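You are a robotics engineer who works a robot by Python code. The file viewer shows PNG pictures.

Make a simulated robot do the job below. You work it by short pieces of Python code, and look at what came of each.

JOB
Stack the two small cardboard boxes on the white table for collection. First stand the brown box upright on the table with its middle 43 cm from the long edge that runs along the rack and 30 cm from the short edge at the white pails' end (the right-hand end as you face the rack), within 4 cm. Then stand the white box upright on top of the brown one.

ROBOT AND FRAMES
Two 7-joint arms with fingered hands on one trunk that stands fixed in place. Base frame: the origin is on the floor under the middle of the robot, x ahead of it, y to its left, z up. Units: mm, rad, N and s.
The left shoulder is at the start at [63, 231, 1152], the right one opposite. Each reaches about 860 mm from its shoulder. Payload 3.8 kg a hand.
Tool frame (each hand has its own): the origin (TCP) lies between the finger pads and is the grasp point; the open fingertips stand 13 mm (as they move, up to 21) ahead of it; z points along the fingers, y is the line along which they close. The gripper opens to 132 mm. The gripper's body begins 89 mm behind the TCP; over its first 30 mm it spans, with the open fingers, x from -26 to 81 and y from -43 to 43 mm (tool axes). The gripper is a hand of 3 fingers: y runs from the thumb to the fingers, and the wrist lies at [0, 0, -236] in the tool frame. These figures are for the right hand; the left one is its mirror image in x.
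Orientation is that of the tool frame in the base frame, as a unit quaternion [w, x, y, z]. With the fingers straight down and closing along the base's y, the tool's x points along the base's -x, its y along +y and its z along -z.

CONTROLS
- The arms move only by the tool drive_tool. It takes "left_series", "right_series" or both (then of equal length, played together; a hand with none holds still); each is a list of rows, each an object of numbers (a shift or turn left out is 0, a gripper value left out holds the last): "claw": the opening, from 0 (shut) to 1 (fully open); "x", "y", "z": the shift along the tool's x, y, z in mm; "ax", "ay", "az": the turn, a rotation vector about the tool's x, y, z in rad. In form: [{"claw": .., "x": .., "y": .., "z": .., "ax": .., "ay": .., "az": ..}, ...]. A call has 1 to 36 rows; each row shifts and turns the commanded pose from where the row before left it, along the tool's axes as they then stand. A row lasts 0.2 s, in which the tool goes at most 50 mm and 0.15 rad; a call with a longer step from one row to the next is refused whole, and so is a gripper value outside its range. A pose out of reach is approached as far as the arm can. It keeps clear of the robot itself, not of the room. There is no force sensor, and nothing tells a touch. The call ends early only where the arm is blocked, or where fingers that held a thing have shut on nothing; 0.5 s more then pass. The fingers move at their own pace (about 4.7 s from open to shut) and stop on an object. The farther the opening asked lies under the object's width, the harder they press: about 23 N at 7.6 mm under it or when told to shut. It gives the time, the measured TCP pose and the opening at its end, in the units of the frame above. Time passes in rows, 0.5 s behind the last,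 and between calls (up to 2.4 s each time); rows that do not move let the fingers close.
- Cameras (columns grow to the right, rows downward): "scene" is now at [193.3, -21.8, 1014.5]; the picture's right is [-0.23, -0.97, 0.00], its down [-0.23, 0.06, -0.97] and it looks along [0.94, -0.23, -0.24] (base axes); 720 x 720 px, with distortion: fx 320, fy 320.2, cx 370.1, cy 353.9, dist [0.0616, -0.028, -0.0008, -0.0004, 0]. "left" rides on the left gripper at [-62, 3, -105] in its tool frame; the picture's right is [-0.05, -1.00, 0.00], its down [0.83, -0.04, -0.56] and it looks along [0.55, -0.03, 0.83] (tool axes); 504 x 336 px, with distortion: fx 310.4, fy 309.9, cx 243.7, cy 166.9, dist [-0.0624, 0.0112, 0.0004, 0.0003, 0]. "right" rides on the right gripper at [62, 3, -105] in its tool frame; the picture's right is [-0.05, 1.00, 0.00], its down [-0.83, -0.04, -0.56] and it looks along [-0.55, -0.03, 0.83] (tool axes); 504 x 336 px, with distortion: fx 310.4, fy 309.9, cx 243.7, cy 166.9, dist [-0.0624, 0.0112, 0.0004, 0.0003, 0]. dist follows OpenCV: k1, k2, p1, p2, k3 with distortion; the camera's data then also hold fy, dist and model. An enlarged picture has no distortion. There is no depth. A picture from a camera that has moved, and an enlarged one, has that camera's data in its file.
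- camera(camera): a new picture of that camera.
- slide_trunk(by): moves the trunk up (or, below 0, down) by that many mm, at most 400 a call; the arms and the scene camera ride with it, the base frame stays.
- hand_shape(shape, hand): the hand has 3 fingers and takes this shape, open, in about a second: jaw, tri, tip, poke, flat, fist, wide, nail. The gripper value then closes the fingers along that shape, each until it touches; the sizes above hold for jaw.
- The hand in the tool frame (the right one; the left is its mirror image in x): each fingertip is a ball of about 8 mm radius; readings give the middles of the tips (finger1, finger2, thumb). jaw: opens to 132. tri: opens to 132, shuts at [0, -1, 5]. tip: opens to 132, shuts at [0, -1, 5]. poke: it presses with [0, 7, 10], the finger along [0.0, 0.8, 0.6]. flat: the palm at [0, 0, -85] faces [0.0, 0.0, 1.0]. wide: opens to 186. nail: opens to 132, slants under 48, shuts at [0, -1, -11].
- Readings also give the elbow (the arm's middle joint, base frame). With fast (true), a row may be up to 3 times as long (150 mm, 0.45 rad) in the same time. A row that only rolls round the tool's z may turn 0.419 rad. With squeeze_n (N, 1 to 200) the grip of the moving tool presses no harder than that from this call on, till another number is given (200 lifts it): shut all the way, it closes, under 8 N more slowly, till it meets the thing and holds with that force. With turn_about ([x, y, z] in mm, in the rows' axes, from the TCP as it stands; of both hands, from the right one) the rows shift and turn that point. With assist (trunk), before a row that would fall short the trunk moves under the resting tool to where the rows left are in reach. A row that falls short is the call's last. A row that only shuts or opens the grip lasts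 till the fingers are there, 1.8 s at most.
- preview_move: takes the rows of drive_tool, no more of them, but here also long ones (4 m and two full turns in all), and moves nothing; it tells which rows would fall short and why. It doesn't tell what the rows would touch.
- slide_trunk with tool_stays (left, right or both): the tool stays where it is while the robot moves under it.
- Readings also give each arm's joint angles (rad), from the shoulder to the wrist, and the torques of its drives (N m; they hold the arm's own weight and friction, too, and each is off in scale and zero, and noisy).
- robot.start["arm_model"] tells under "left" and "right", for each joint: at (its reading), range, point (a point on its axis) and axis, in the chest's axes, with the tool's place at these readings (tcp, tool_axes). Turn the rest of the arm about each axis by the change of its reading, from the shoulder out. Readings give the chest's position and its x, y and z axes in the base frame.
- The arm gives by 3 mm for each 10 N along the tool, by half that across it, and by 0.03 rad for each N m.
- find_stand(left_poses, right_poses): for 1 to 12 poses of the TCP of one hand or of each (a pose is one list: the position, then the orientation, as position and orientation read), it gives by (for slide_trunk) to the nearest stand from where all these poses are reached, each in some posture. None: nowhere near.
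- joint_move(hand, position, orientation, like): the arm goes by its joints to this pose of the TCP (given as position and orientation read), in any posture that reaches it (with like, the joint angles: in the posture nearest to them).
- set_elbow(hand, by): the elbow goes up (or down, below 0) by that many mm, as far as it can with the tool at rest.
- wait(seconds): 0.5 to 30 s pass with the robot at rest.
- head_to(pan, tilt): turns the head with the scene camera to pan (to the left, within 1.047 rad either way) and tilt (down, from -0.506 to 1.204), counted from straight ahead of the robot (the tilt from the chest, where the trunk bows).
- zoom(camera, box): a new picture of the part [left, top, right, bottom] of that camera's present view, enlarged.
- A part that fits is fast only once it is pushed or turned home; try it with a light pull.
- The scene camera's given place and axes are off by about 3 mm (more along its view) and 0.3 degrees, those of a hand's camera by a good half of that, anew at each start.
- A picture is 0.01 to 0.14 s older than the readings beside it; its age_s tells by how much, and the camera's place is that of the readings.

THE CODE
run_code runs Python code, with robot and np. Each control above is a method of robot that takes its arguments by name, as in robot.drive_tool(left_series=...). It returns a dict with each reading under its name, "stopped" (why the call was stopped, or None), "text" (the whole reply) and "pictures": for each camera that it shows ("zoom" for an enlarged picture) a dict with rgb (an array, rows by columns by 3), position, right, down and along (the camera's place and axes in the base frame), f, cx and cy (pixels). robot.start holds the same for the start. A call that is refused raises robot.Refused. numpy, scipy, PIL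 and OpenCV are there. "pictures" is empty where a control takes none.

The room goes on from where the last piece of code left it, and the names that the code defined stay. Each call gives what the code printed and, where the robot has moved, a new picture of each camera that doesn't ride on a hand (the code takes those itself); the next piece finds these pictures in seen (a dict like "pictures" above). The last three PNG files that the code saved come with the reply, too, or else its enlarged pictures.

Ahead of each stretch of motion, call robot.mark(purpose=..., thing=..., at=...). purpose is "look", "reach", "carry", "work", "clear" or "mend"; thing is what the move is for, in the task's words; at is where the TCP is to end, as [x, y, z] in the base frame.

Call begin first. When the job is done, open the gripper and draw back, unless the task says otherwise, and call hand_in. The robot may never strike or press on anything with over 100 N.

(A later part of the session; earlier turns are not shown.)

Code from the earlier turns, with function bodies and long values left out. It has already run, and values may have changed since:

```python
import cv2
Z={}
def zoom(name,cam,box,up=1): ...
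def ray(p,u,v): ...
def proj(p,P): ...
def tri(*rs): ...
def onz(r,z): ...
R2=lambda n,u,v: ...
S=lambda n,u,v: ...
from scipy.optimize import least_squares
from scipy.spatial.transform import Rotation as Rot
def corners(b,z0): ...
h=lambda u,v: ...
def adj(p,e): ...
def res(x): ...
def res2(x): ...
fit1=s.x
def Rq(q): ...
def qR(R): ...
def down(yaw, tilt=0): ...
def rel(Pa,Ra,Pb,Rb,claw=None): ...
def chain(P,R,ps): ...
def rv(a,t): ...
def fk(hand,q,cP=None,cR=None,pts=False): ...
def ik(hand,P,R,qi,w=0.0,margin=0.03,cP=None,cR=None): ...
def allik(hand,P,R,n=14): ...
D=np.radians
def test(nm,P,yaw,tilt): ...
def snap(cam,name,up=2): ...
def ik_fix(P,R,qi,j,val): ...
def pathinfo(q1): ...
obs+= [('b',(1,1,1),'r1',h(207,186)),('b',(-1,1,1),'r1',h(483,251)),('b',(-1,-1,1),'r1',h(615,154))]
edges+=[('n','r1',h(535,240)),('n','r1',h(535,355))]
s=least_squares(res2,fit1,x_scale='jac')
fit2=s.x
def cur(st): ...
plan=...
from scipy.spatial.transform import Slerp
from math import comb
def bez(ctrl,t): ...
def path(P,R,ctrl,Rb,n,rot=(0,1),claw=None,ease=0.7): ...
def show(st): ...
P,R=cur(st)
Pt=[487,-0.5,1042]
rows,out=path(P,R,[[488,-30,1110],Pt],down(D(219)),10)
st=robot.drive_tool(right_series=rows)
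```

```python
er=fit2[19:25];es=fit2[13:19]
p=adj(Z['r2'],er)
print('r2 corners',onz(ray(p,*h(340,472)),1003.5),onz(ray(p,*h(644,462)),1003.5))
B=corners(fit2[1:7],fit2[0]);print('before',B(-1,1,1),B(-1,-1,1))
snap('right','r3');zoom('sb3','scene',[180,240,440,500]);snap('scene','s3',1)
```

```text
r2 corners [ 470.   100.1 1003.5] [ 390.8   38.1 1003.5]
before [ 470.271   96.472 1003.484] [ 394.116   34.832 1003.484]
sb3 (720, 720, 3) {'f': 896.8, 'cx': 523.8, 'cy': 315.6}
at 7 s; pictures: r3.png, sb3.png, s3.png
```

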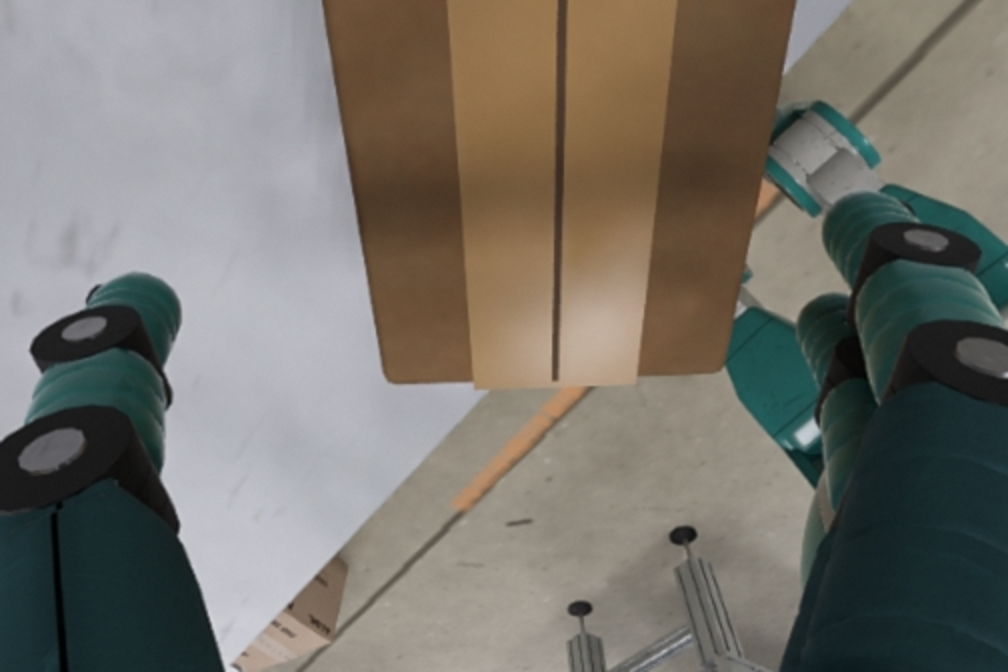

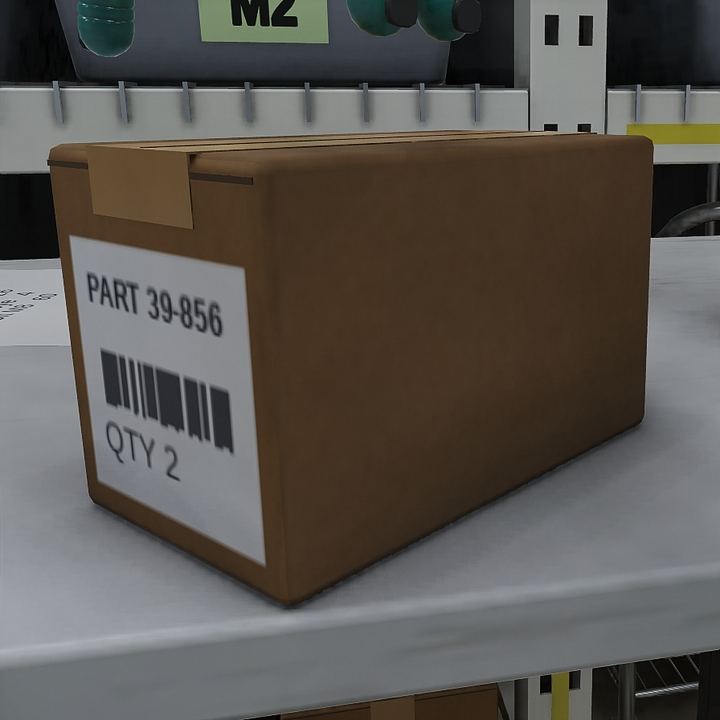

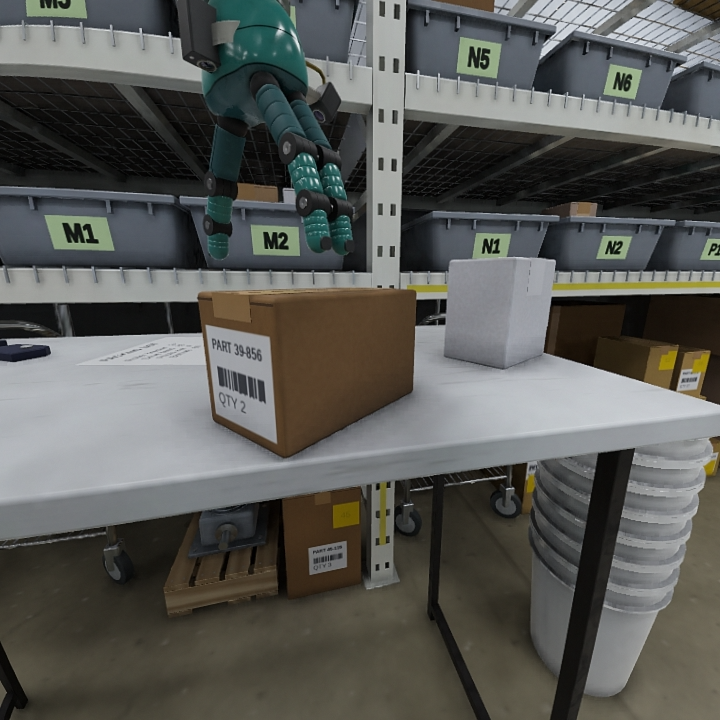

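```python
obs+= [('b',(-1,1,1),'r2',h(340,472)),('b',(-1,-1,1),'r2',h(644,462))]
obsN=[((-1,1,1),'r3',h(385,384)),((-1,-1,1),'r3',h(724,372)),((-1,-1,0),'sb3',(288,609)),((1,-1,0),'sb3',(645,422)),((1,-1,1),'sb3',(655,135)),((-1,1,0),'sb3',(90,500)),((-1,1,1),'sb3',(47,144))]
lines=[((-1,1,1),(1,1,1),'r3',h(322,1)),((-1,-1,1),(1,-1,1),'r3',h(797,1))]
edges+=[('n','r3',h(850,2)),('n','r3',h(228,665))]
def res3(x):
    out=list(res2(x[:29]));B=corners(np.r_[x[29:32],x[4:7]],x[0])
    for c,n,uv in obsN:
        p=adj(Z[n],x[13:19] if n[0]=='s' else x[19:25]);P=B(*c)
        out+=list((proj(p,P)[0]-uv)/p['f']*np.linalg.norm(P-p['position']))
    for a,b,n,uv in lines:
        o,d=ray(adj(Z[n],x[19:25]),*uv);nn=np.cross(d,B(*b)-B(*a));out.append((B(*a)-o)@nn/np.linalg.norm(nn))
    return np.array(out)
s=least_squares(res3,np.r_[fit2,500,-45,-0.89],x_scale='jac');fit3=s.x
print(s.x[0],s.x[1:7],s.x[7:13],s.x[13:19],s.x[19:25],s.x[25:29],s.x[29:],sep='\n');print(s.fun.round(1))
print('sd',np.sqrt(np.diag(np.linalg.inv(s.jac.T@s.jac))))
er=fit3[19:25];es=fit3[13:19]
P,R=cur(st)
for nm,uv,xs in [('f2 dip',(423,146),-22),('f2 pip',(391,35),-23),('f2 tip',(452,228),-12),('th dip',(228,194),-10),('th pip',(233,111),-11),('th tip',(249,243),0)]:
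    o,d=ray(adj(Z['sb2'],es),*uv);o=R.inv().apply(o-P);d=R.inv().apply(d)
    print(nm,o+d*(xs-o[0])/d[0])
```

```text
893.7945808375958
[485.128   2.241  -0.886 172.278  98.797 110.241]
[ 633.77  -325.986    0.502   97.174  129.549  145.404]
[ 1.133  3.797  2.686 -0.004 -0.002 -0.   ]
[-0.408 -1.367 -0.967  0.002  0.008  0.006]
[ 396.911  962.705 -424.274    0.003]
[493.164 -43.696  -0.904]
[ 0.7  0.5  1.1 -1.6  1.3  0.2  0.8  0.3  0.7 -0.3 -0.8  1.2 -0.7 -1.5 -1.  -1.5  0.7  0.8  0.8 -0.2 -1.  -0.3  2.4  0.8  0.3  0.5  0.   1.3 -0.2  0.3 -0.5
  0.   1.3 -1.1  0.7  1.   0.1  1.1  0.1  0.9  0.   0.6 -1.  -0.6 -0.2 -1.  -0.1  2.5  0.5  1.3 -0.5  1.7  0.5  0.8 -1.6 -0.   0.4  1.3  0.9 -0.8 -0.5 -0.
 -0.2 -0.8 -0.5  0.6  2.6  2.  -0.4  0.1 -0.2  0.  -1.  -1.  -0.1  0.   0.2  1.7 -1.7 -0.1  0.1 -0.4  0.3  0.9  0.8  0.5  2.  -0.1  0.2  0.3 -0.3  1.1  0.
 -0.7  0.6 -3.6  0.1 -3.3 -1.6  0.3 -0.7 -0.3 -0.4  0.3 -1.5  0.4 -1.3 -0.2  1.9  0.8]
sd [1.765 1.675 1.682 0.004 0.698 0.606 0.576 1.996 1.804 0.005 0.667 0.871 0.562 1.814 1.732 1.661 0.001 0.001 0.003 1.581 1.569 1.559 0.002 0.002 0.002 1.715
 2.983 2.14  0.002 1.697 1.659 0.006]
f2 dip [-22.     67.971 -17.521]
f2 pip [-23.     57.043 -49.746]
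f2 tip [-12.     68.85    5.529]
th dip [-10.    -74.706 -17.336]
th pip [-11.    -61.218 -48.856]
th tip [  0.    -79.557   2.635]
at 7 s; pictures: none, as the robot has not moved
```

```python
for p in (Z['r3'],adj(Z['r3'],er)):
    a,b,c,d=[onz(ray(p,*h(*uv)),1003) for uv in [(385,384),(724,372),(322,1),(797,1)]]
    u=(c-a)/np.linalg.norm(c-a)+(d-b)/np.linalg.norm(d-b);u/=np.linalg.norm(u);print((a+b)/2+86*u,np.degrees(np.arctan2(u[1],u[0])),np.linalg.norm(a-b))
P,R=cur(st)
Pg=[493,-45,988]
rows,out=path(P,R,[[493,-45,1040],[493,-45,1025],Pg],down(D(218.3)),7)
print(np.array([p for p,r in out]))
robot.mark(purpose='reach',thing='brown box',at=Pg)
st=robot.drive_tool(right_series=rows);show(st)
snap('right','r4');zoom('sb4','scene',[160,180,460,480])
```

```text
[ 492.394  -37.548 1003.   ] -51.49328108890302 101.37386250903138
[ 490.861  -38.964 1003.   ] -51.137634977797525 101.35758481731895
max step 13.6 0.003
[[ 487.656  -12.082 1042.175]
 [ 489.782  -25.178 1039.145]
 [ 491.54   -36.006 1032.868]
 [ 492.545  -42.196 1022.749]
 [ 492.922  -44.519 1009.708]
 [ 492.996  -44.977  996.627]
 [ 493.     -45.     988.   ]]
stopped None t 8.3 P [491.8 -43.3 989.2] yaw 218.45806495909002 z [-0.004 -0.    -1.   ] w 132.1
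[[11.4, 73.8, 5.0], [-11.8, 74.4, 4.6], [0.3, -75.0, 4.2]] [2.03, 0.801, -1.328, 1.611, -1.354, 1.599, 0.588] [15.16, 4.26, 6.63, -0.92, -0.06, 0.04, 0.01] [377.4, -318.0, 1207.6] [23.9, -0.0, 1127.2]
sb4 (720, 720, 3) {'f': 779.5, 'cx': 501.3, 'cy': 415.8}
at 8 s; pictures: scene, r4.png, sb4.png
```

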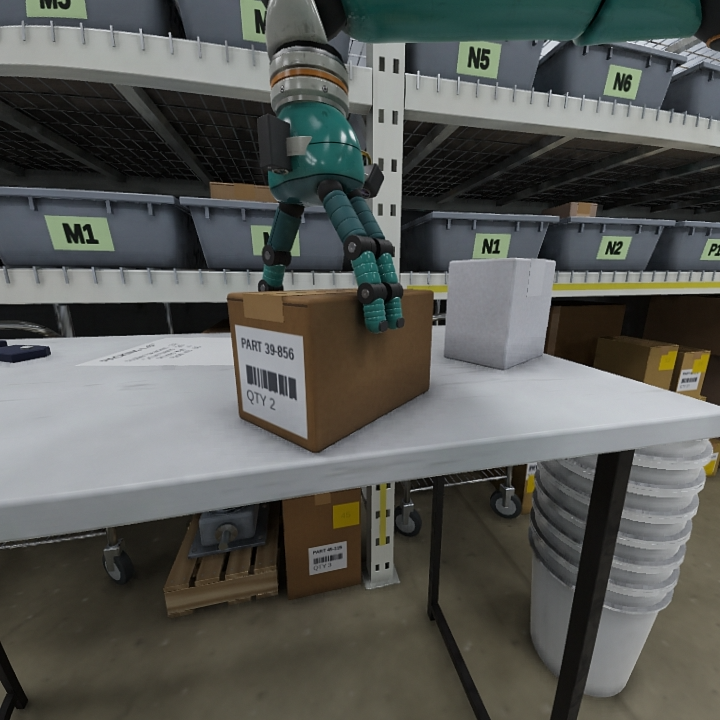

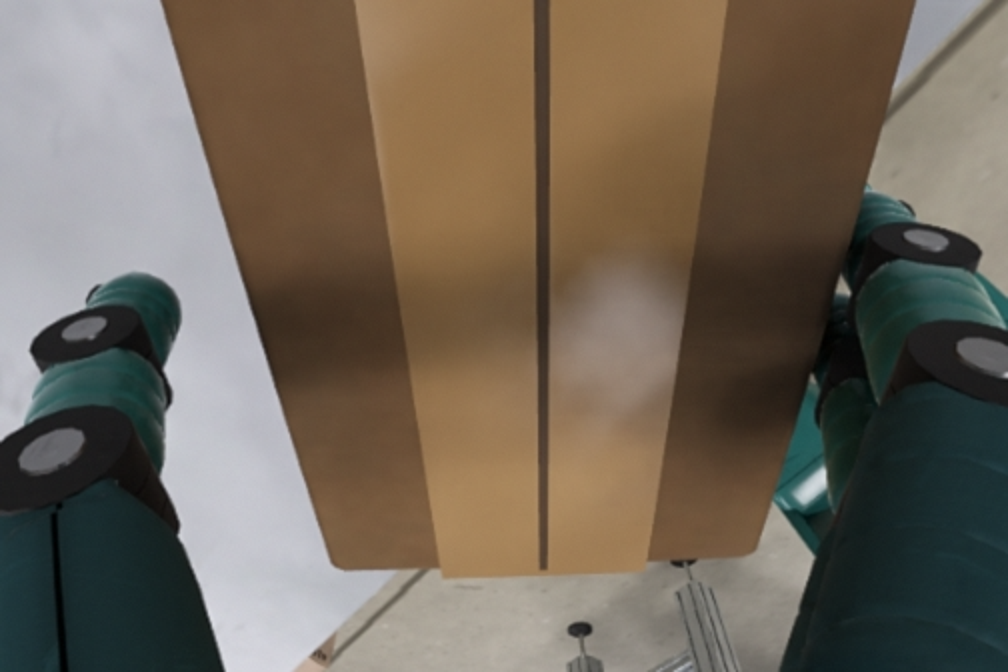

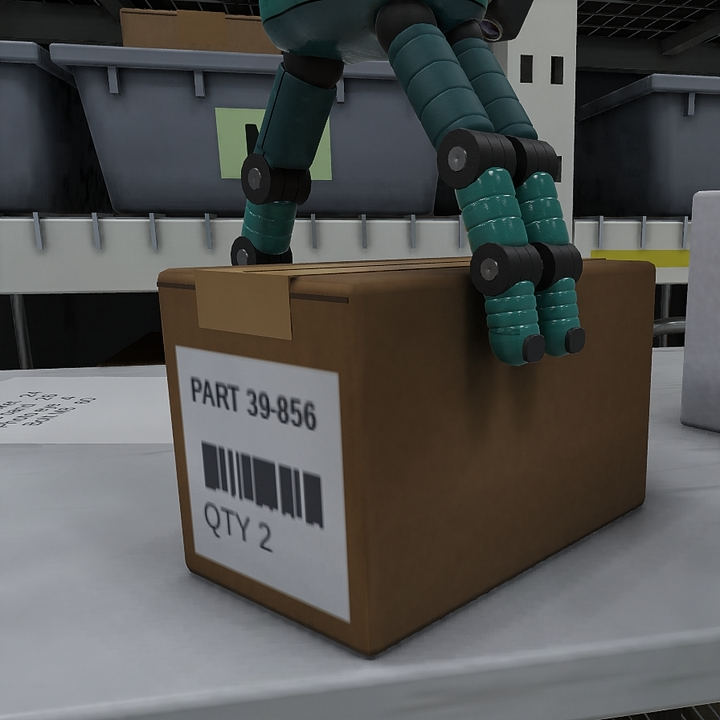

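```python
snap('right','r5');zoom('sb5','scene',[160,180,460,480])
P,R=cur(st)
for zt_ in (1003,1006):
  for p in (Z['r4'],adj(Z['r4'],er)):
    a,b,c,d=[onz(ray(p,*h(*uv)),zt_) for uv in [(332,571),(756,555),(161,1),(915,1)]]
    u=(c-a)/np.linalg.norm(c-a)+(d-b)/np.linalg.norm(d-b);u/=np.linalg.norm(u);C=(a+b)/2+86*u;print(C,np.degrees(np.arctan2(u[1],u[0])),np.linalg.norm(a-b),R.inv().apply(C-P))
def fitpose(ob,dims,x0,z0,e=None):
    def f(x):
        B=corners(np.r_[x[:3],dims],z0);out=[]
        for c,n,uv in ob:
            p=adj(Z[n],es if e is None else e) if n[0]=='s' else adj(Z[n],er);Q=B(*c)
            out+=list((proj(p,Q)[0]-uv)/p['f']*np.linalg.norm(Q-p['position']))
        return out
    s=least_squares(f,x0,x_scale='jac');return s.x,s.fun.round(1)
print(fitpose([((-1,-1,0),'sb4',(370,660)),((1,-1,0),'sb4',(645,503)),((1,-1,1),'sb4',(657,260)),((-1,1,0),'sb4',(187,570)),((-1,1,1),'sb4',(157,267))],fit3[4:7],[497,-65,-0.9],fit3[0]))
print(np.abs(Z['r5']['rgb'].astype(float)-Z['r4']['rgb']).mean(),Z['r5']['position'],Z['r4']['position'])
```

```text
sb5 (720, 720, 3) {'f': 779.5, 'cx': 501.3, 'cy': 415.8}
[ 500.255  -67.008 1003.   ] -51.61128869225924 99.12360970021219 [ 23.786   8.173 -13.836]
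[ 499.076  -68.623 1003.   ] -51.25268662999285 99.06129415669876 [ 24.317  10.1   -13.831]
[ 503.054  -70.209 1006.   ] -51.61252339859394 95.84388347724651 [ 28.025   7.983 -16.848]
[ 501.911  -71.794 1006.   ] -51.22265289808055 95.65699138066175 [ 28.556   9.863 -16.843]
(array([497.08 , -65.62 ,  -0.896]), array([ 0. , -0.4,  0.2, -0.2,  0.1,  0.5, -0.2,  0.2, -0.1,  0.4]))
7.527303398211136 [ 529.3  -93.3 1092. ] [ 529.3  -93.3 1092. ]
at 8 s; pictures: r5.png, sb5.png
```

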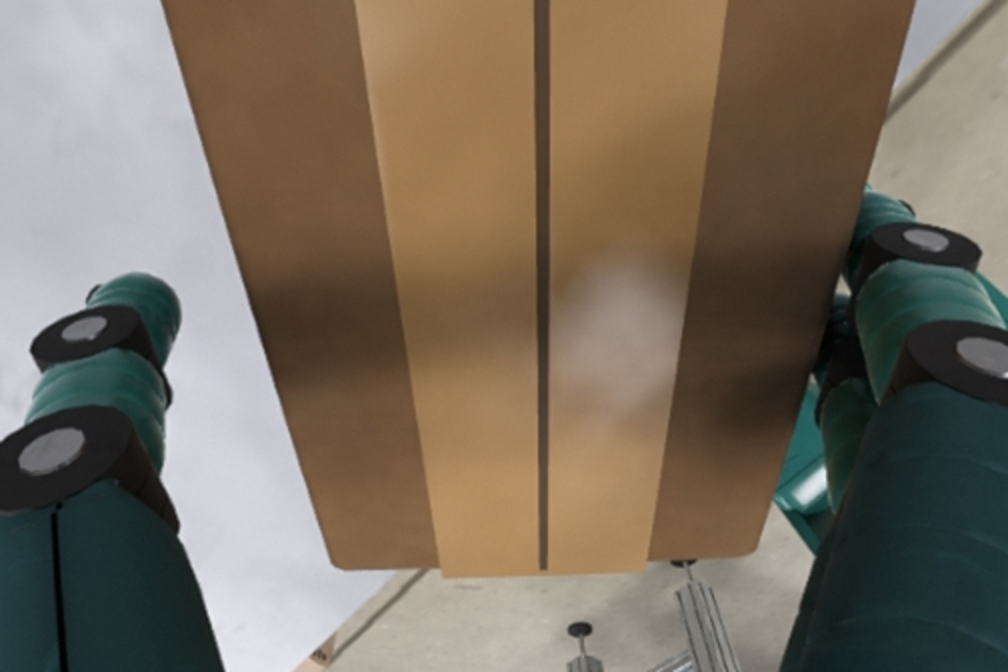

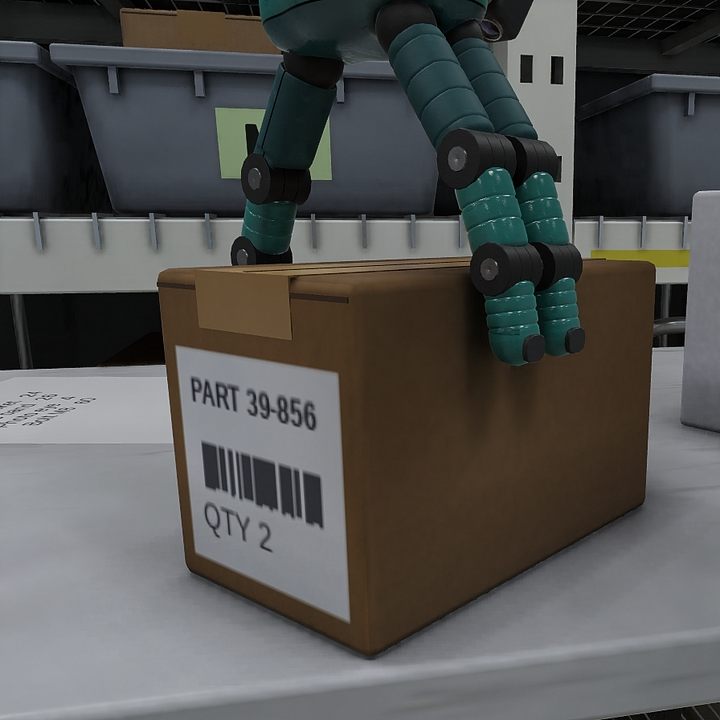

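```python
P,R=cur(st)
Pg=[499,-67,988.5]
rows,out=path(P,R,[Pg],down(D(218.5)),3,claw=0.87)
rows+=[{'claw':0.0}]
robot.mark(purpose='reach',thing='brown box',at=Pg)
st=robot.drive_tool(right_series=rows);show(st)
snap('right','r6');zoom('sb6','scene',[180,180,480,480])
```

```text
max step 10.8 0.002
stopped None t 10.7 P [500.4 -66.4 986.8] yaw 218.45806495909002 z [-0.004 -0.    -1.   ] w 95.7
[[12.0, 54.9, 5.5], [-12.0, 55.9, 5.5], [0.2, -57.7, 4.0]] [2.012, 0.855, -1.325, 1.621, -1.358, 1.604, 0.541] [14.81, 4.32, 6.58, -0.7, 0.01, 0.18, -0.02] [371.0, -334.2, 1209.8] [24.0, 0.2, 1127.2]
sb6 (720, 720, 3) {'f': 779.1, 'cx': 454.1, 'cy': 415.8}
at 11 s; pictures: scene, r6.png, sb6.png
```

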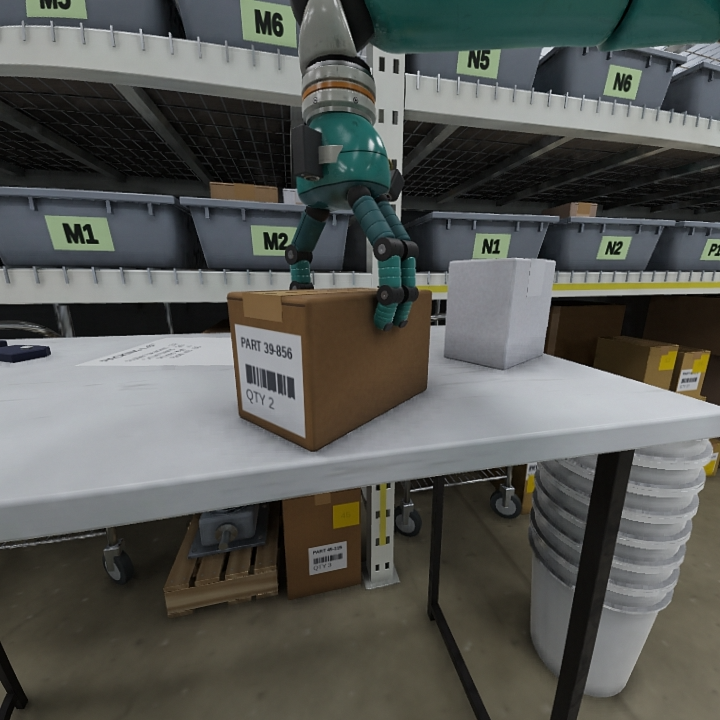

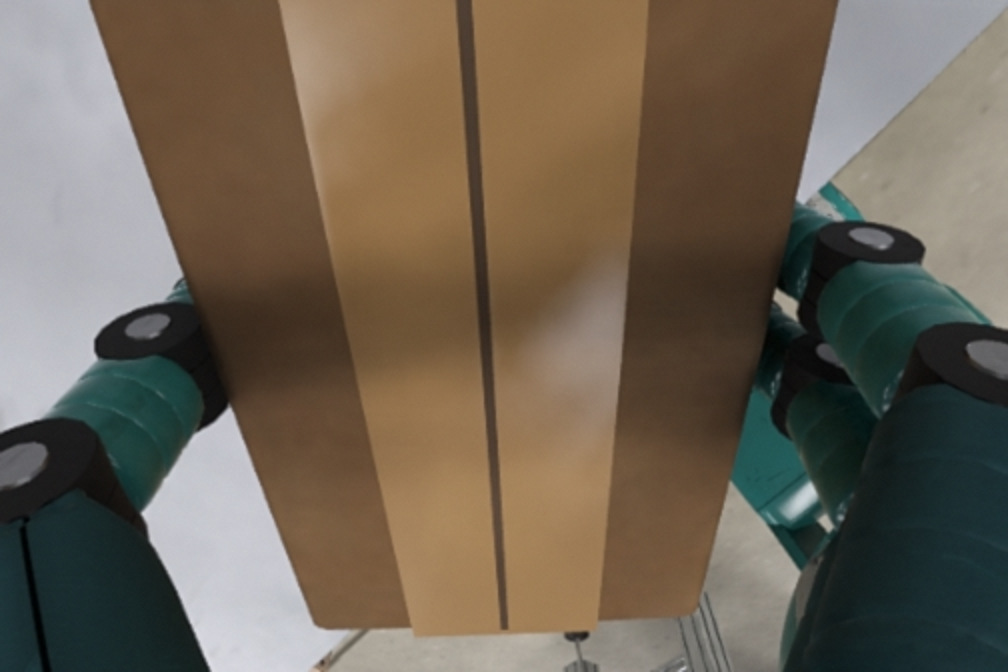

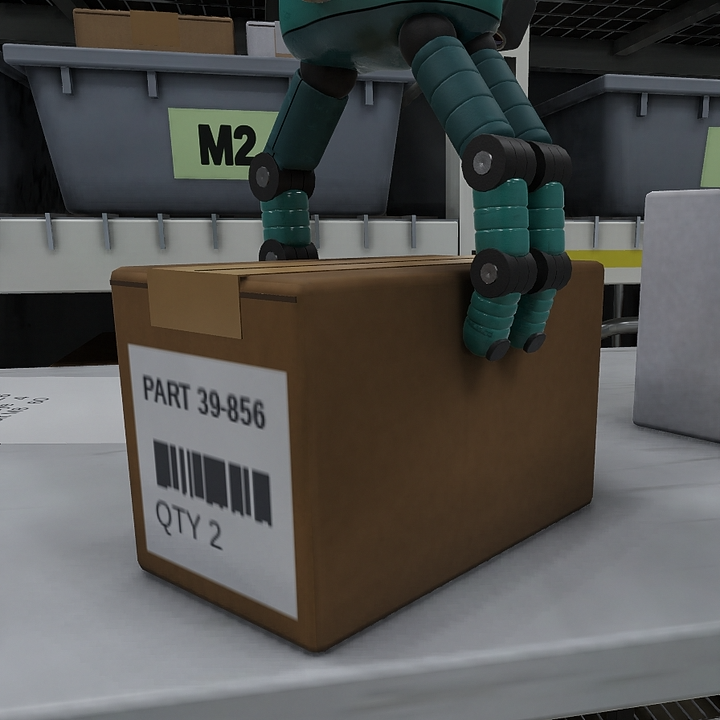

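```python
P,R=cur(st);Pgrab_b=P.copy()
T=[540,-126,P[2]]
rows,out=path(P,R,[P+[0,0,42],np.array(T)+[0,0,42],T],down(D(231)),12,rot=(0.1,0.85))
print(np.array([p for p,r in out]))
robot.mark(purpose='carry',thing='brown box',at=[float(a) for a in T])
st=robot.drive_tool(right_series=rows);show(st)
snap('right','r7');zoom('sb7','scene',[240,180,540,480])
```

```text
max step 11.9 0.033
[[ 500.574  -66.662  991.496]
 [ 501.549  -68.129  998.326]
 [ 503.942  -71.731 1005.748]
 [ 508.046  -77.908 1012.283]
 [ 513.676  -86.381 1016.728]
 [ 520.2    -96.2   1018.3  ]
 [ 526.724 -106.019 1016.728]
 [ 532.354 -114.492 1012.283]
 [ 536.458 -120.669 1005.748]
 [ 538.851 -124.271  998.326]
 [ 539.826 -125.738  991.496]
 [ 540.    -126.     986.8  ]]
stopped None t 13.5 P [ 539.  -127.1  987.3] yaw 230.73949400921768 z [ 0.008 -0.001 -1.   ] w 95.1
[[12.0, 54.9, 5.5], [-12.0, 55.9, 5.5], [0.2, -57.7, 4.0]] [1.96, 0.948, -1.302, 1.534, -1.395, 1.627, 0.141] [16.19, 4.36, 7.45, -0.71, -0.01, 0.01, -0.05] [358.3, -367.0, 1199.9] [24.1, -0.0, 1127.2]
sb7 (720, 720, 3) {'f': 777.6, 'cx': 312.8, 'cy': 415.7}
at 14 s; pictures: scene, r7.png, sb7.png
```

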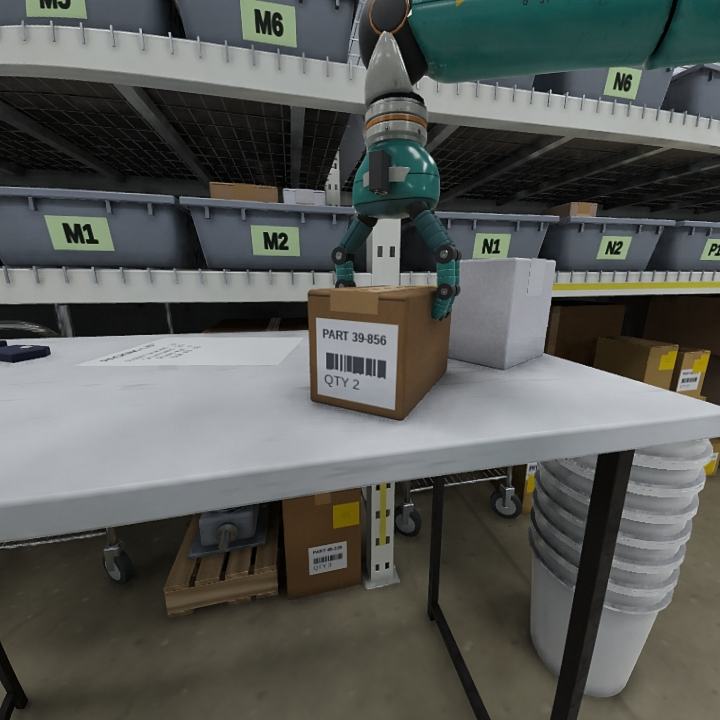

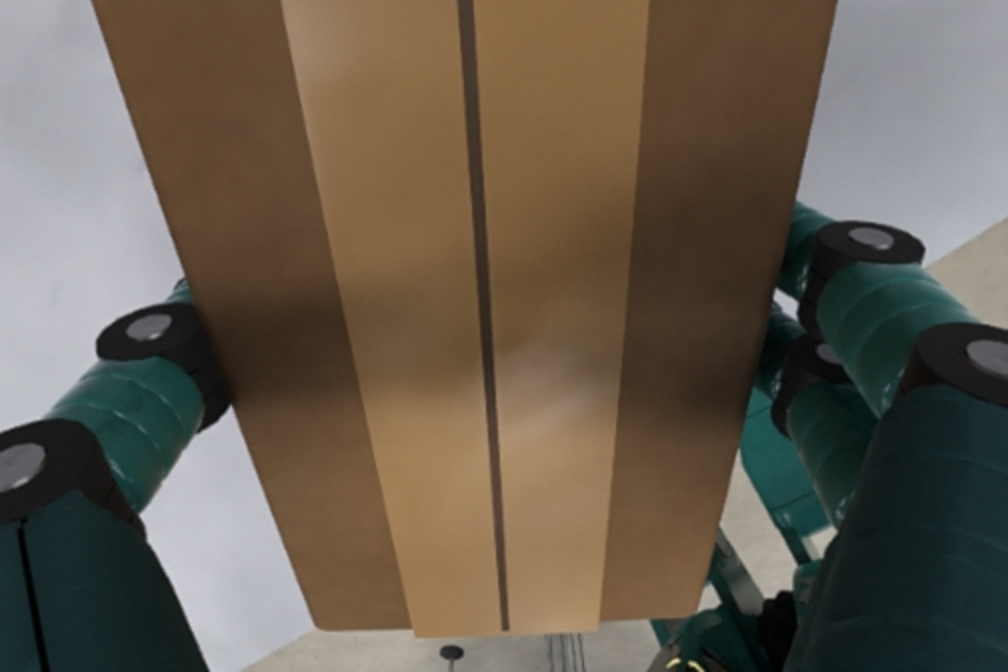

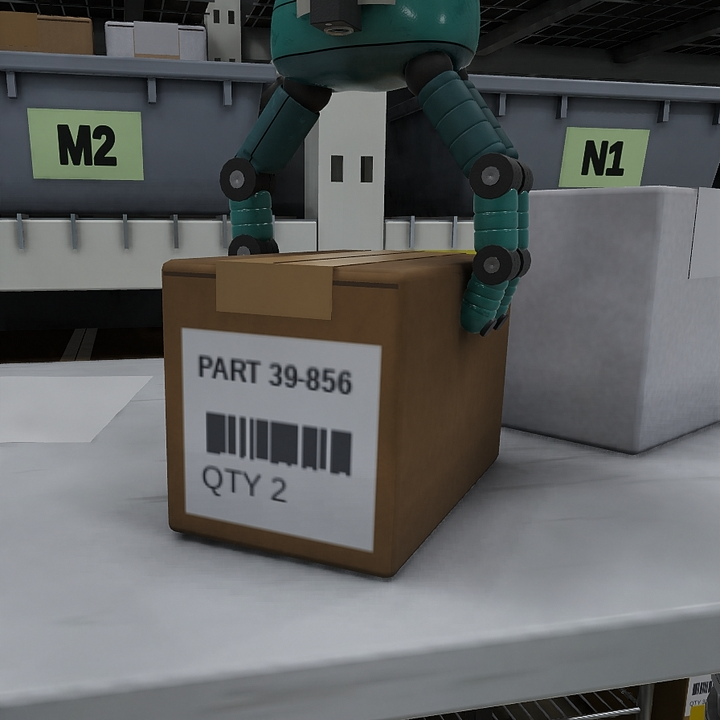

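```python
P,R=cur(st)
robot.mark(purpose='clear',thing='brown box',at=(P+[0,0,48]).tolist())
rows=[{'z':1.5},{'claw':1.0},{'z':-10},{'z':-18},{'z':-21.5}]
st=robot.drive_tool(right_series=rows);show(st)
assert st['stopped'] is None and st['right_gripper_width']>125
P,R=cur(st)
Rw=down(D(208.7),D(20));zw=Rw.apply([0,0,1])
Gw=np.array([635,-329,1010.])-5*zw
Pp=Gw-65*zw
rows,out=path(P,R,[P+[8,-15,55],Pp-50*zw,Pp],Rw,9)
print(np.array([p for p,r in out]));print([round(min((p+r.apply(t))[2] for t in([0,-75,4],[12,74,5],[-12,74,5]))-8) for p,r in out])
pv=robot.preview_move(right_series=rows)['text'];print(pv)
assert pv.startswith('every')
robot.mark(purpose='reach',thing='white box',at=Pp.tolist())
st=robot.drive_tool(right_series=rows);show(st)
zoom('sw8','scene',[290,150,590,450]);snap('right','r8')
```

```text
stopped None t 16.0 P [ 539.5 -126.4 1034.2] yaw 230.73949400921768 z [ 0.008 -0.001 -1.   ] w 131.8
[[11.7, 73.7, 5.5], [-12.4, 74.8, 4.5], [-0.4, -74.8, 4.3]] [2.03, 0.948, -1.267, 1.484, -1.347, 1.71, 0.122] [15.29, 3.68, 6.34, -0.7, -0.07, -0.02, 0.02] [358.6, -359.1, 1219.4] [23.9, 0.1, 1127.2]
max step 41.7 0.077
[[ 541.443 -130.276 1043.438]
 [ 547.085 -142.204 1058.011]
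 [ 557.805 -165.443 1074.231]
 [ 572.962 -198.632 1088.19 ]
 [ 589.885 -235.768 1096.567]
 [ 605.069 -268.957 1097.627]
 [ 615.834 -292.196 1092.041]
 [ 621.525 -304.124 1083.077]
 [ 623.503 -308.    1075.778]]
[1030, 1045, 1061, 1074, 1082, 1083, 1076, 1067, 1059]
every row is in reach
right fingertips at the last pose, as now bent (base frame): [[565.0, -356.0, 1075.0], [554.0, -336.0, 1067.0], [690.0, -274.0, 1072.0]]
stopped None t 18.3 P [ 623.4 -308.7 1074.5] yaw 208.8749620447099 z [ 0.165 -0.294 -0.941] w 131.8
[[11.7, 73.7, 5.5], [-12.4, 74.8, 4.5], [-0.4, -74.8, 4.3]] [2.098, 1.079, -1.41, 1.248, -1.644, 1.763, 0.079] [14.52, 3.85, 5.92, -0.64, -0.44, -0.07, 0.03] [331.8, -390.3, 1245.1] [23.0, 0.5, 1127.1]
sw8 (720, 720, 3) {'f': 782.0, 'cx': 194.4, 'cy': 486.7}
at 18 s; pictures: scene, sw8.png, r8.png
```

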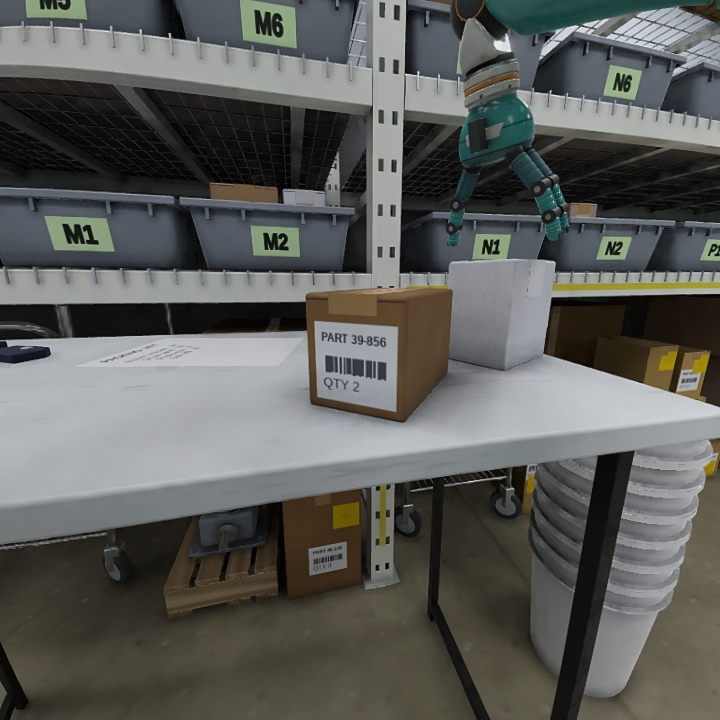

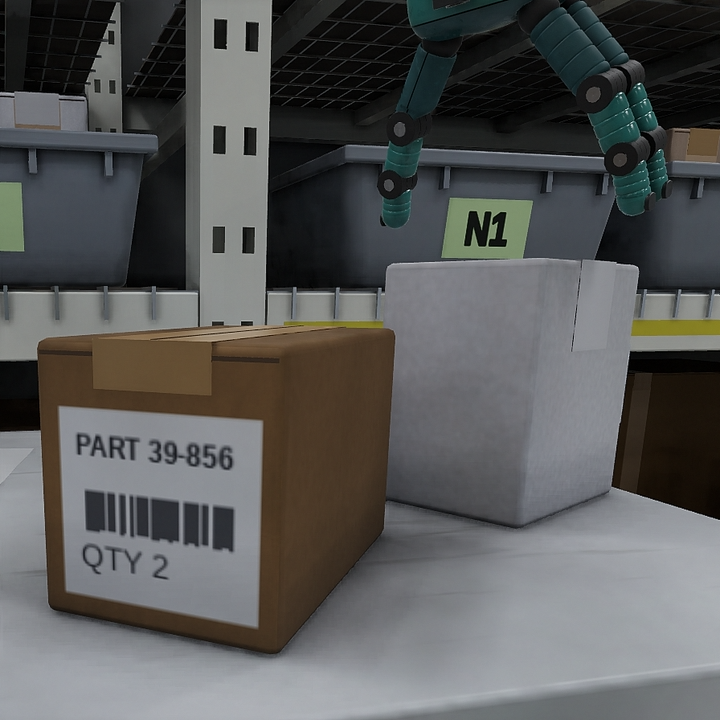

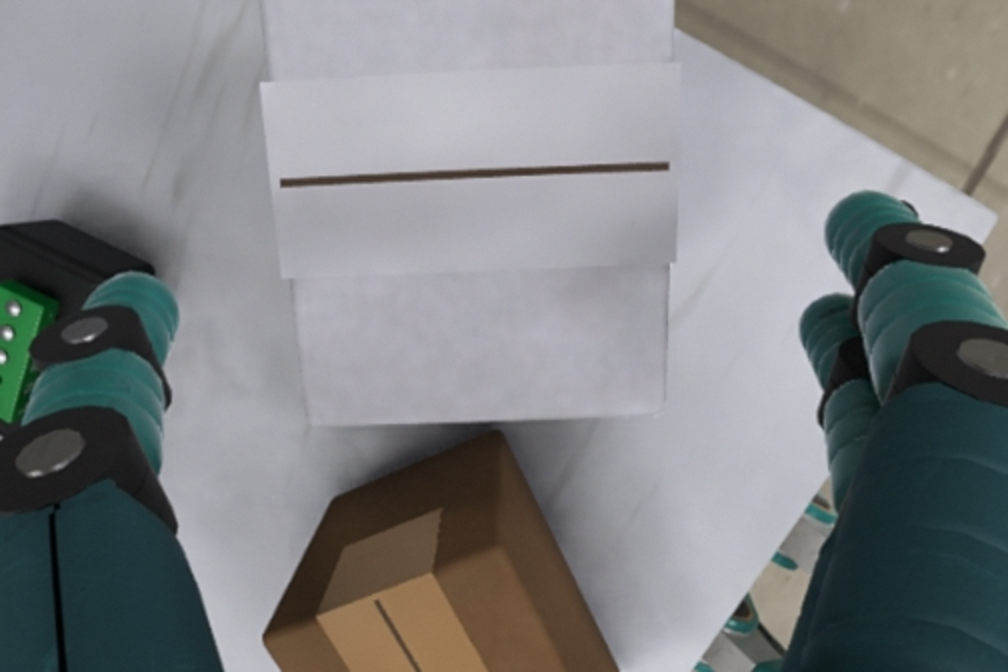

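```python
snap('right','r9')
for p in (Z['r8'],adj(Z['r8'],er)):
    a,b,c,d,e_,f_=[onz(ray(p,*h(*uv)),1038.5) for uv in [(310,427),(665,417),(262,1),(674,1),(281,184),(669,166)]]
    u=(c-a)/np.linalg.norm(c-a)+(d-b)/np.linalg.norm(d-b);u/=np.linalg.norm(u)
    print('white',(a+b)/2+65*u,(e_+f_)/2,np.degrees(np.arctan2(u[1],u[0])),np.linalg.norm(a-b))
    print('table corner',onz(ray(p,*h(1000,213)),893),onz(ray(p,*h(678,28)),893),onz(ray(p,*h(695,668)),893))
    print('brown',onz(ray(p,*h(501,428)),893),onz(ray(p,*h(332,497)),893),onz(ray(p,*h(261,636)),1003))
bp=fitpose([((-1,-1,0),'sw8',(277,657)),((1,-1,0),'sw8',(384,533)),((1,-1,1),'sw8',(397,329)),((-1,1,0),'sw8',(47,611)),((-1,1,1),'sw8',(36,338))],fit3[4:7],[540,-126,-0.7],fit3[0]);print(bp,np.degrees(bp[0][2]))
B=corners(np.r_[bp[0],fit3[4:7]],893);print(B(1,-1,0),B(1,1,0))
```

```text
white [ 636.826 -327.64  1038.5  ] [ 637.2 -327.6 1038.5] -61.439042182191855 96.24229839317017
table corner [ 405.3 -425.5  893. ] [ 588.7 -425.6  893. ] [ 403.8 -130.8  893. ]
brown [ 574.4 -216.7  893. ] [ 638.5 -139.2  893. ] [ 637.7 -141.7 1003. ]
white [ 635.206 -328.959 1038.5  ] [ 635.45 -328.65 1038.5 ] -61.10722676396438 95.80255737713888
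table corner [ 402.6 -427.8  893. ] [ 586.6 -426.4  893. ] [ 398.9 -132.1  893. ]
brown [ 571. -218.  893.] [ 634.6 -140.4  893. ] [ 634.7 -143.3 1003. ]
(array([ 535.659, -122.937,   -0.687]), array([-0.5,  0.6, -0.1,  0. , -0.2, -0.3,  0.5,  0. ,  0.2, -0.1])) -39.3661177221647
[ 570.922 -215.763  893.   ] [ 633.586 -139.383  893.   ]
at 18 s; pictures: r9.png
```

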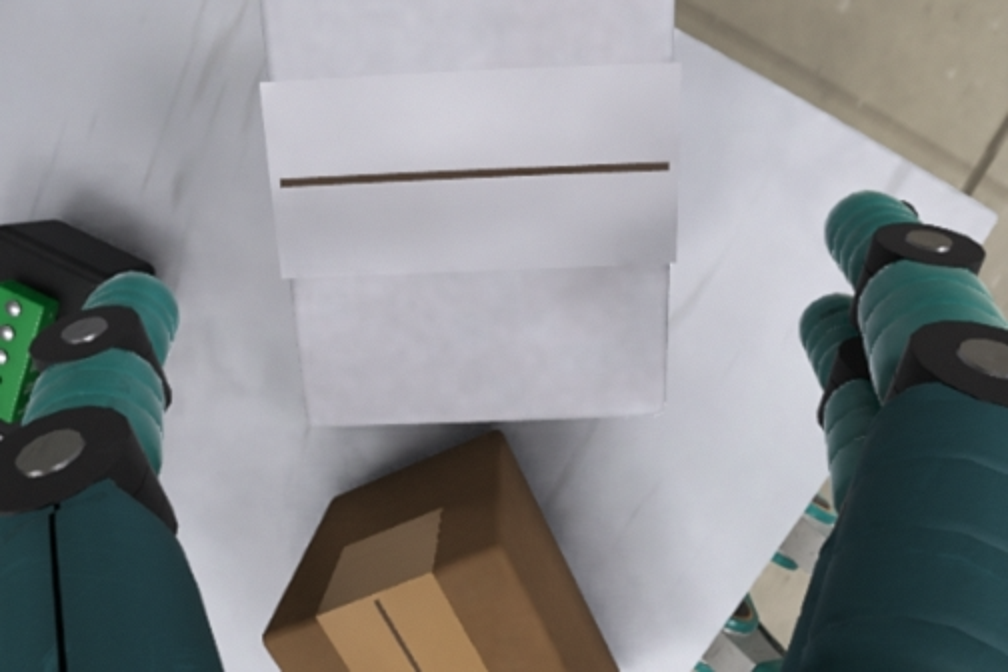

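```python
P,R=cur(st)
Gw=np.array([636,-328,1010.])-5*zw
rows,out=path(P,R,[Gw],Rw,6,claw=0.92)
sA=robot.camera(camera='scene')['pictures']['scene']['rgb']
robot.mark(purpose='reach',thing='white box',at=Gw.tolist())
st=robot.drive_tool(right_series=rows);show(st)
sB=robot.camera(camera='scene')['pictures']['scene']['rgb']
m=cv2.matchTemplate(np.ascontiguousarray(sB[300:400,440:590]),np.ascontiguousarray(sA[325:375,470:560]),cv2.TM_CCOEFF_NORMED)
_,mx,_,loc=cv2.minMaxLoc(m);print(mx,loc)
if st['stopped'] is None and mx>0.95 and abs(loc[0]-30)<=2 and abs(loc[1]-25)<=2:
    st=robot.drive_tool(right_series=[{'claw':0.0}]);show(st)
zoom('sw10','scene',[400,190,600,390]);snap('right','r10')
```

```text
max step 13.9 0.001
stopped None t 19.8 P [ 634.7 -326.5 1015.2] yaw 208.90659393275556 z [ 0.163 -0.304 -0.938] w 122.4
[[11.7, 68.9, 4.9], [-12.0, 67.7, 6.0], [-0.5, -70.0, 5.1]] [1.993, 1.084, -1.431, 1.257, -1.689, 1.658, 0.08] [14.69, 4.73, 6.21, -0.52, -0.35, -0.02, 0.02] [334.9, -403.0, 1216.2] [22.9, 0.4, 1127.2]
0.9987224340438843 (30, 25)
stopped None t 22.1 P [ 634.8 -326.3 1015. ] yaw 208.90659393275556 z [ 0.163 -0.304 -0.938] w 92.0
[[12.1, 52.9, 4.8], [-12.5, 53.5, 6.2], [-0.4, -56.3, 4.8]] [1.993, 1.082, -1.431, 1.255, -1.689, 1.658, 0.079] [15.09, 4.03, 6.06, -0.96, -0.43, -0.02, -0.06] [336.3, -398.9, 1215.7] [23.0, 0.4, 1127.1]
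sw10 (720, 720, 3) {'f': 1167.3, 'cx': -103.8, 'cy': 588.3}
at 22 s; pictures: scene, sw10.png, r10.png
```

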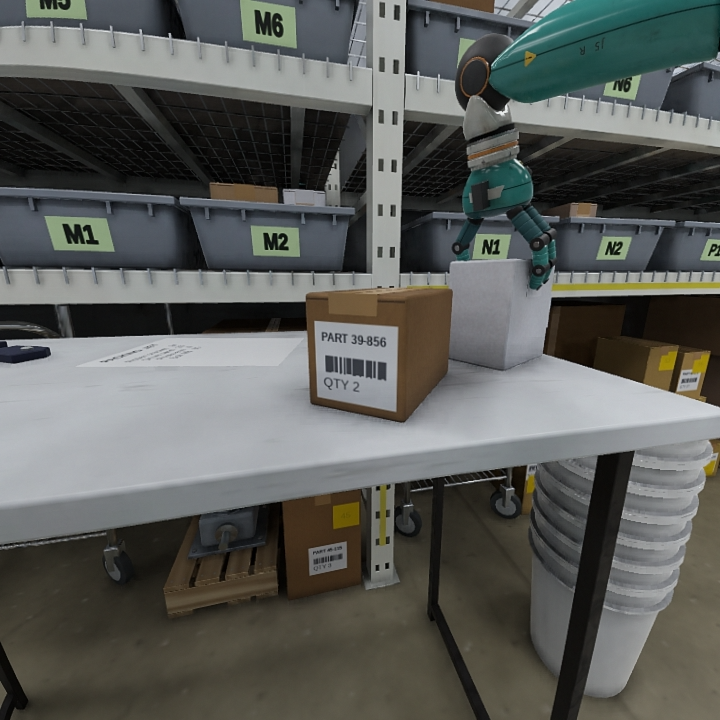

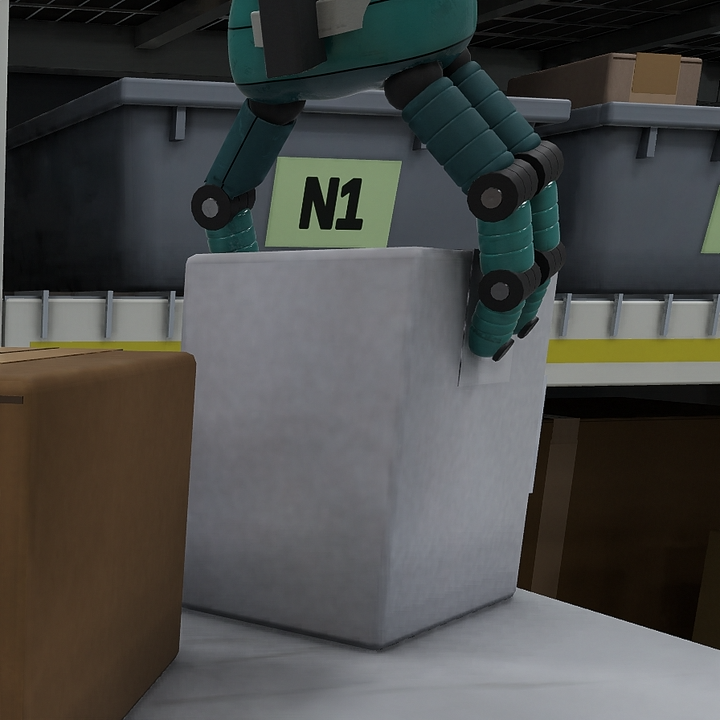

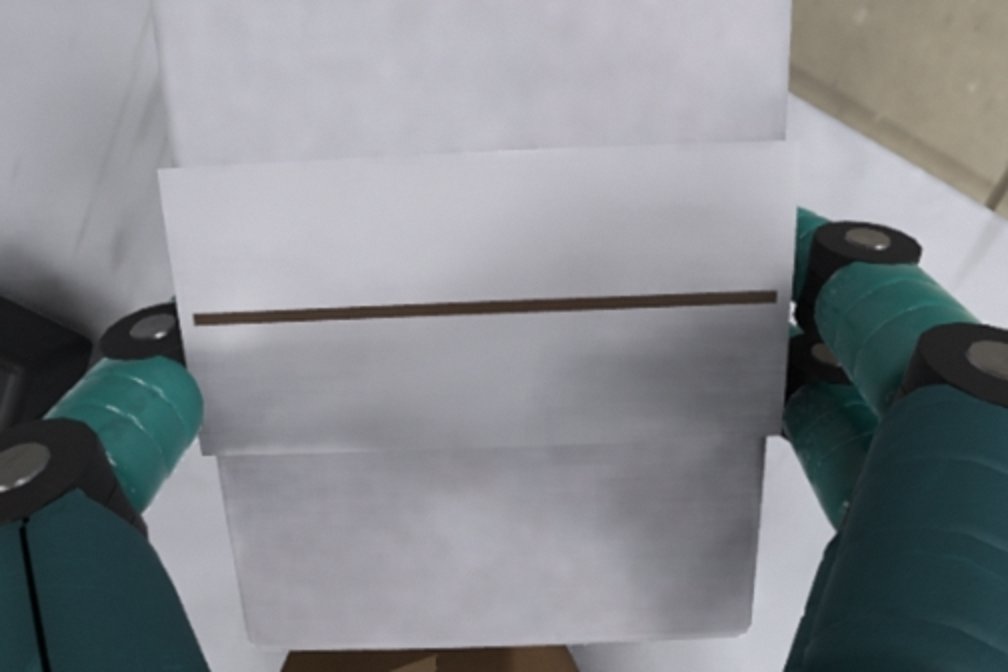

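```python
P,R=cur(st);Pgrab_w=P.copy();Rgrab_w=R
Rz=Rot.from_rotvec([0,0,D(230.6-208.9)]);RT=Rz*R
Cw=np.array([636,-328,893.]);Cb=np.array([537.5,-124.5,1003.])
Tw=Cb+Rz.apply(P-Cw);Th=Tw+[0,0,16]
rows,out=path(P,R,[P+[0,0,120],P+[-8,16,185],Tw+[0,0,55],Th],RT,16,rot=(0.2,0.9))
B=corners(np.r_[537.5,-124.5,D(-39.4),172,99,110],893);polyB=np.array([B(i,j,0)[:2] for i,j in[(-1,-1),(1,-1),(1,1),(-1,1)]],np.float32)
W=corners([636,-328,0.502,97,130,145],893);Wl=[R.inv().apply(W(i,j,0)-P) for i in np.linspace(-1,1,9) for j in np.linspace(-1,1,9)]
ok=True
for p,r in out:
    pts=p+r.apply(Wl);g=min(-cv2.pointPolygonTest(polyB,(float(q[0]),float(q[1])),True) for q in pts);dz=pts[:,2].min()-1003
    print(p,round(g),round(dz));ok&=(g>20 or dz>14)
pv=robot.preview_move(right_series=rows)['text'];print(pv)
if ok and pv.startswith('every'):
    robot.mark(purpose='carry',thing='white box',at=Th.tolist())
    st=robot.drive_tool(right_series=rows);show(st)
    zoom('sw11','scene',[230,130,530,430]);snap('right','r11')
```

```text
max step 31.5 0.045
[ 634.76  -326.221 1027.538] 63 -97
[ 634.493 -325.681 1045.895] 62 -79
[ 633.622 -323.914 1067.997] 60 -57
[ 631.575 -319.745 1091.641] 55 -33
[ 627.681 -311.799 1114.683] 46 -10
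[ 621.363 -298.884 1135.226] 32 10
[ 612.349 -280.437 1151.802] 12 27
[ 600.849 -256.883 1163.5  ] -12 38
[ 587.615 -229.758 1170.039] -36 45
[ 573.847 -201.527 1171.745] -45 47
[ 560.96  -175.09  1169.453] -48 44
[ 550.25  -153.113 1164.343] -49 39
[ 542.559 -137.328 1157.742] -44 33
[ 538.041 -128.055 1150.942] -47 26
[ 536.13  -124.132 1145.066] -49 20
[ 535.756 -123.364 1141.   ] -49 16
every row is in reach
right fingertips at the last pose, as now bent (base frame): [[513.0, -173.0, 1142.0], [496.0, -158.0, 1133.0], [574.0, -82.0, 1138.0]]
stopped None t 25.7 P [ 535.5 -124.2 1143.1] yaw 230.09191880525984 z [ 0.264 -0.224 -0.938] w 91.4
[[12.1, 52.9, 4.8], [-12.5, 53.5, 6.2], [0.1, -56.0, 3.6]] [2.419, 0.92, -1.517, 1.527, -1.368, 1.754, 0.202] [14.96, 4.04, 6.76, -2.68, -0.65, 0.12, -0.05] [321.6, -325.5, 1317.7] [23.4, 0.3, 1126.6]
sw11 (720, 720, 3) {'f': 779.1, 'cx': 336.4, 'cy': 533.5}
at 26 s; pictures: scene, sw11.png, r11.png
```

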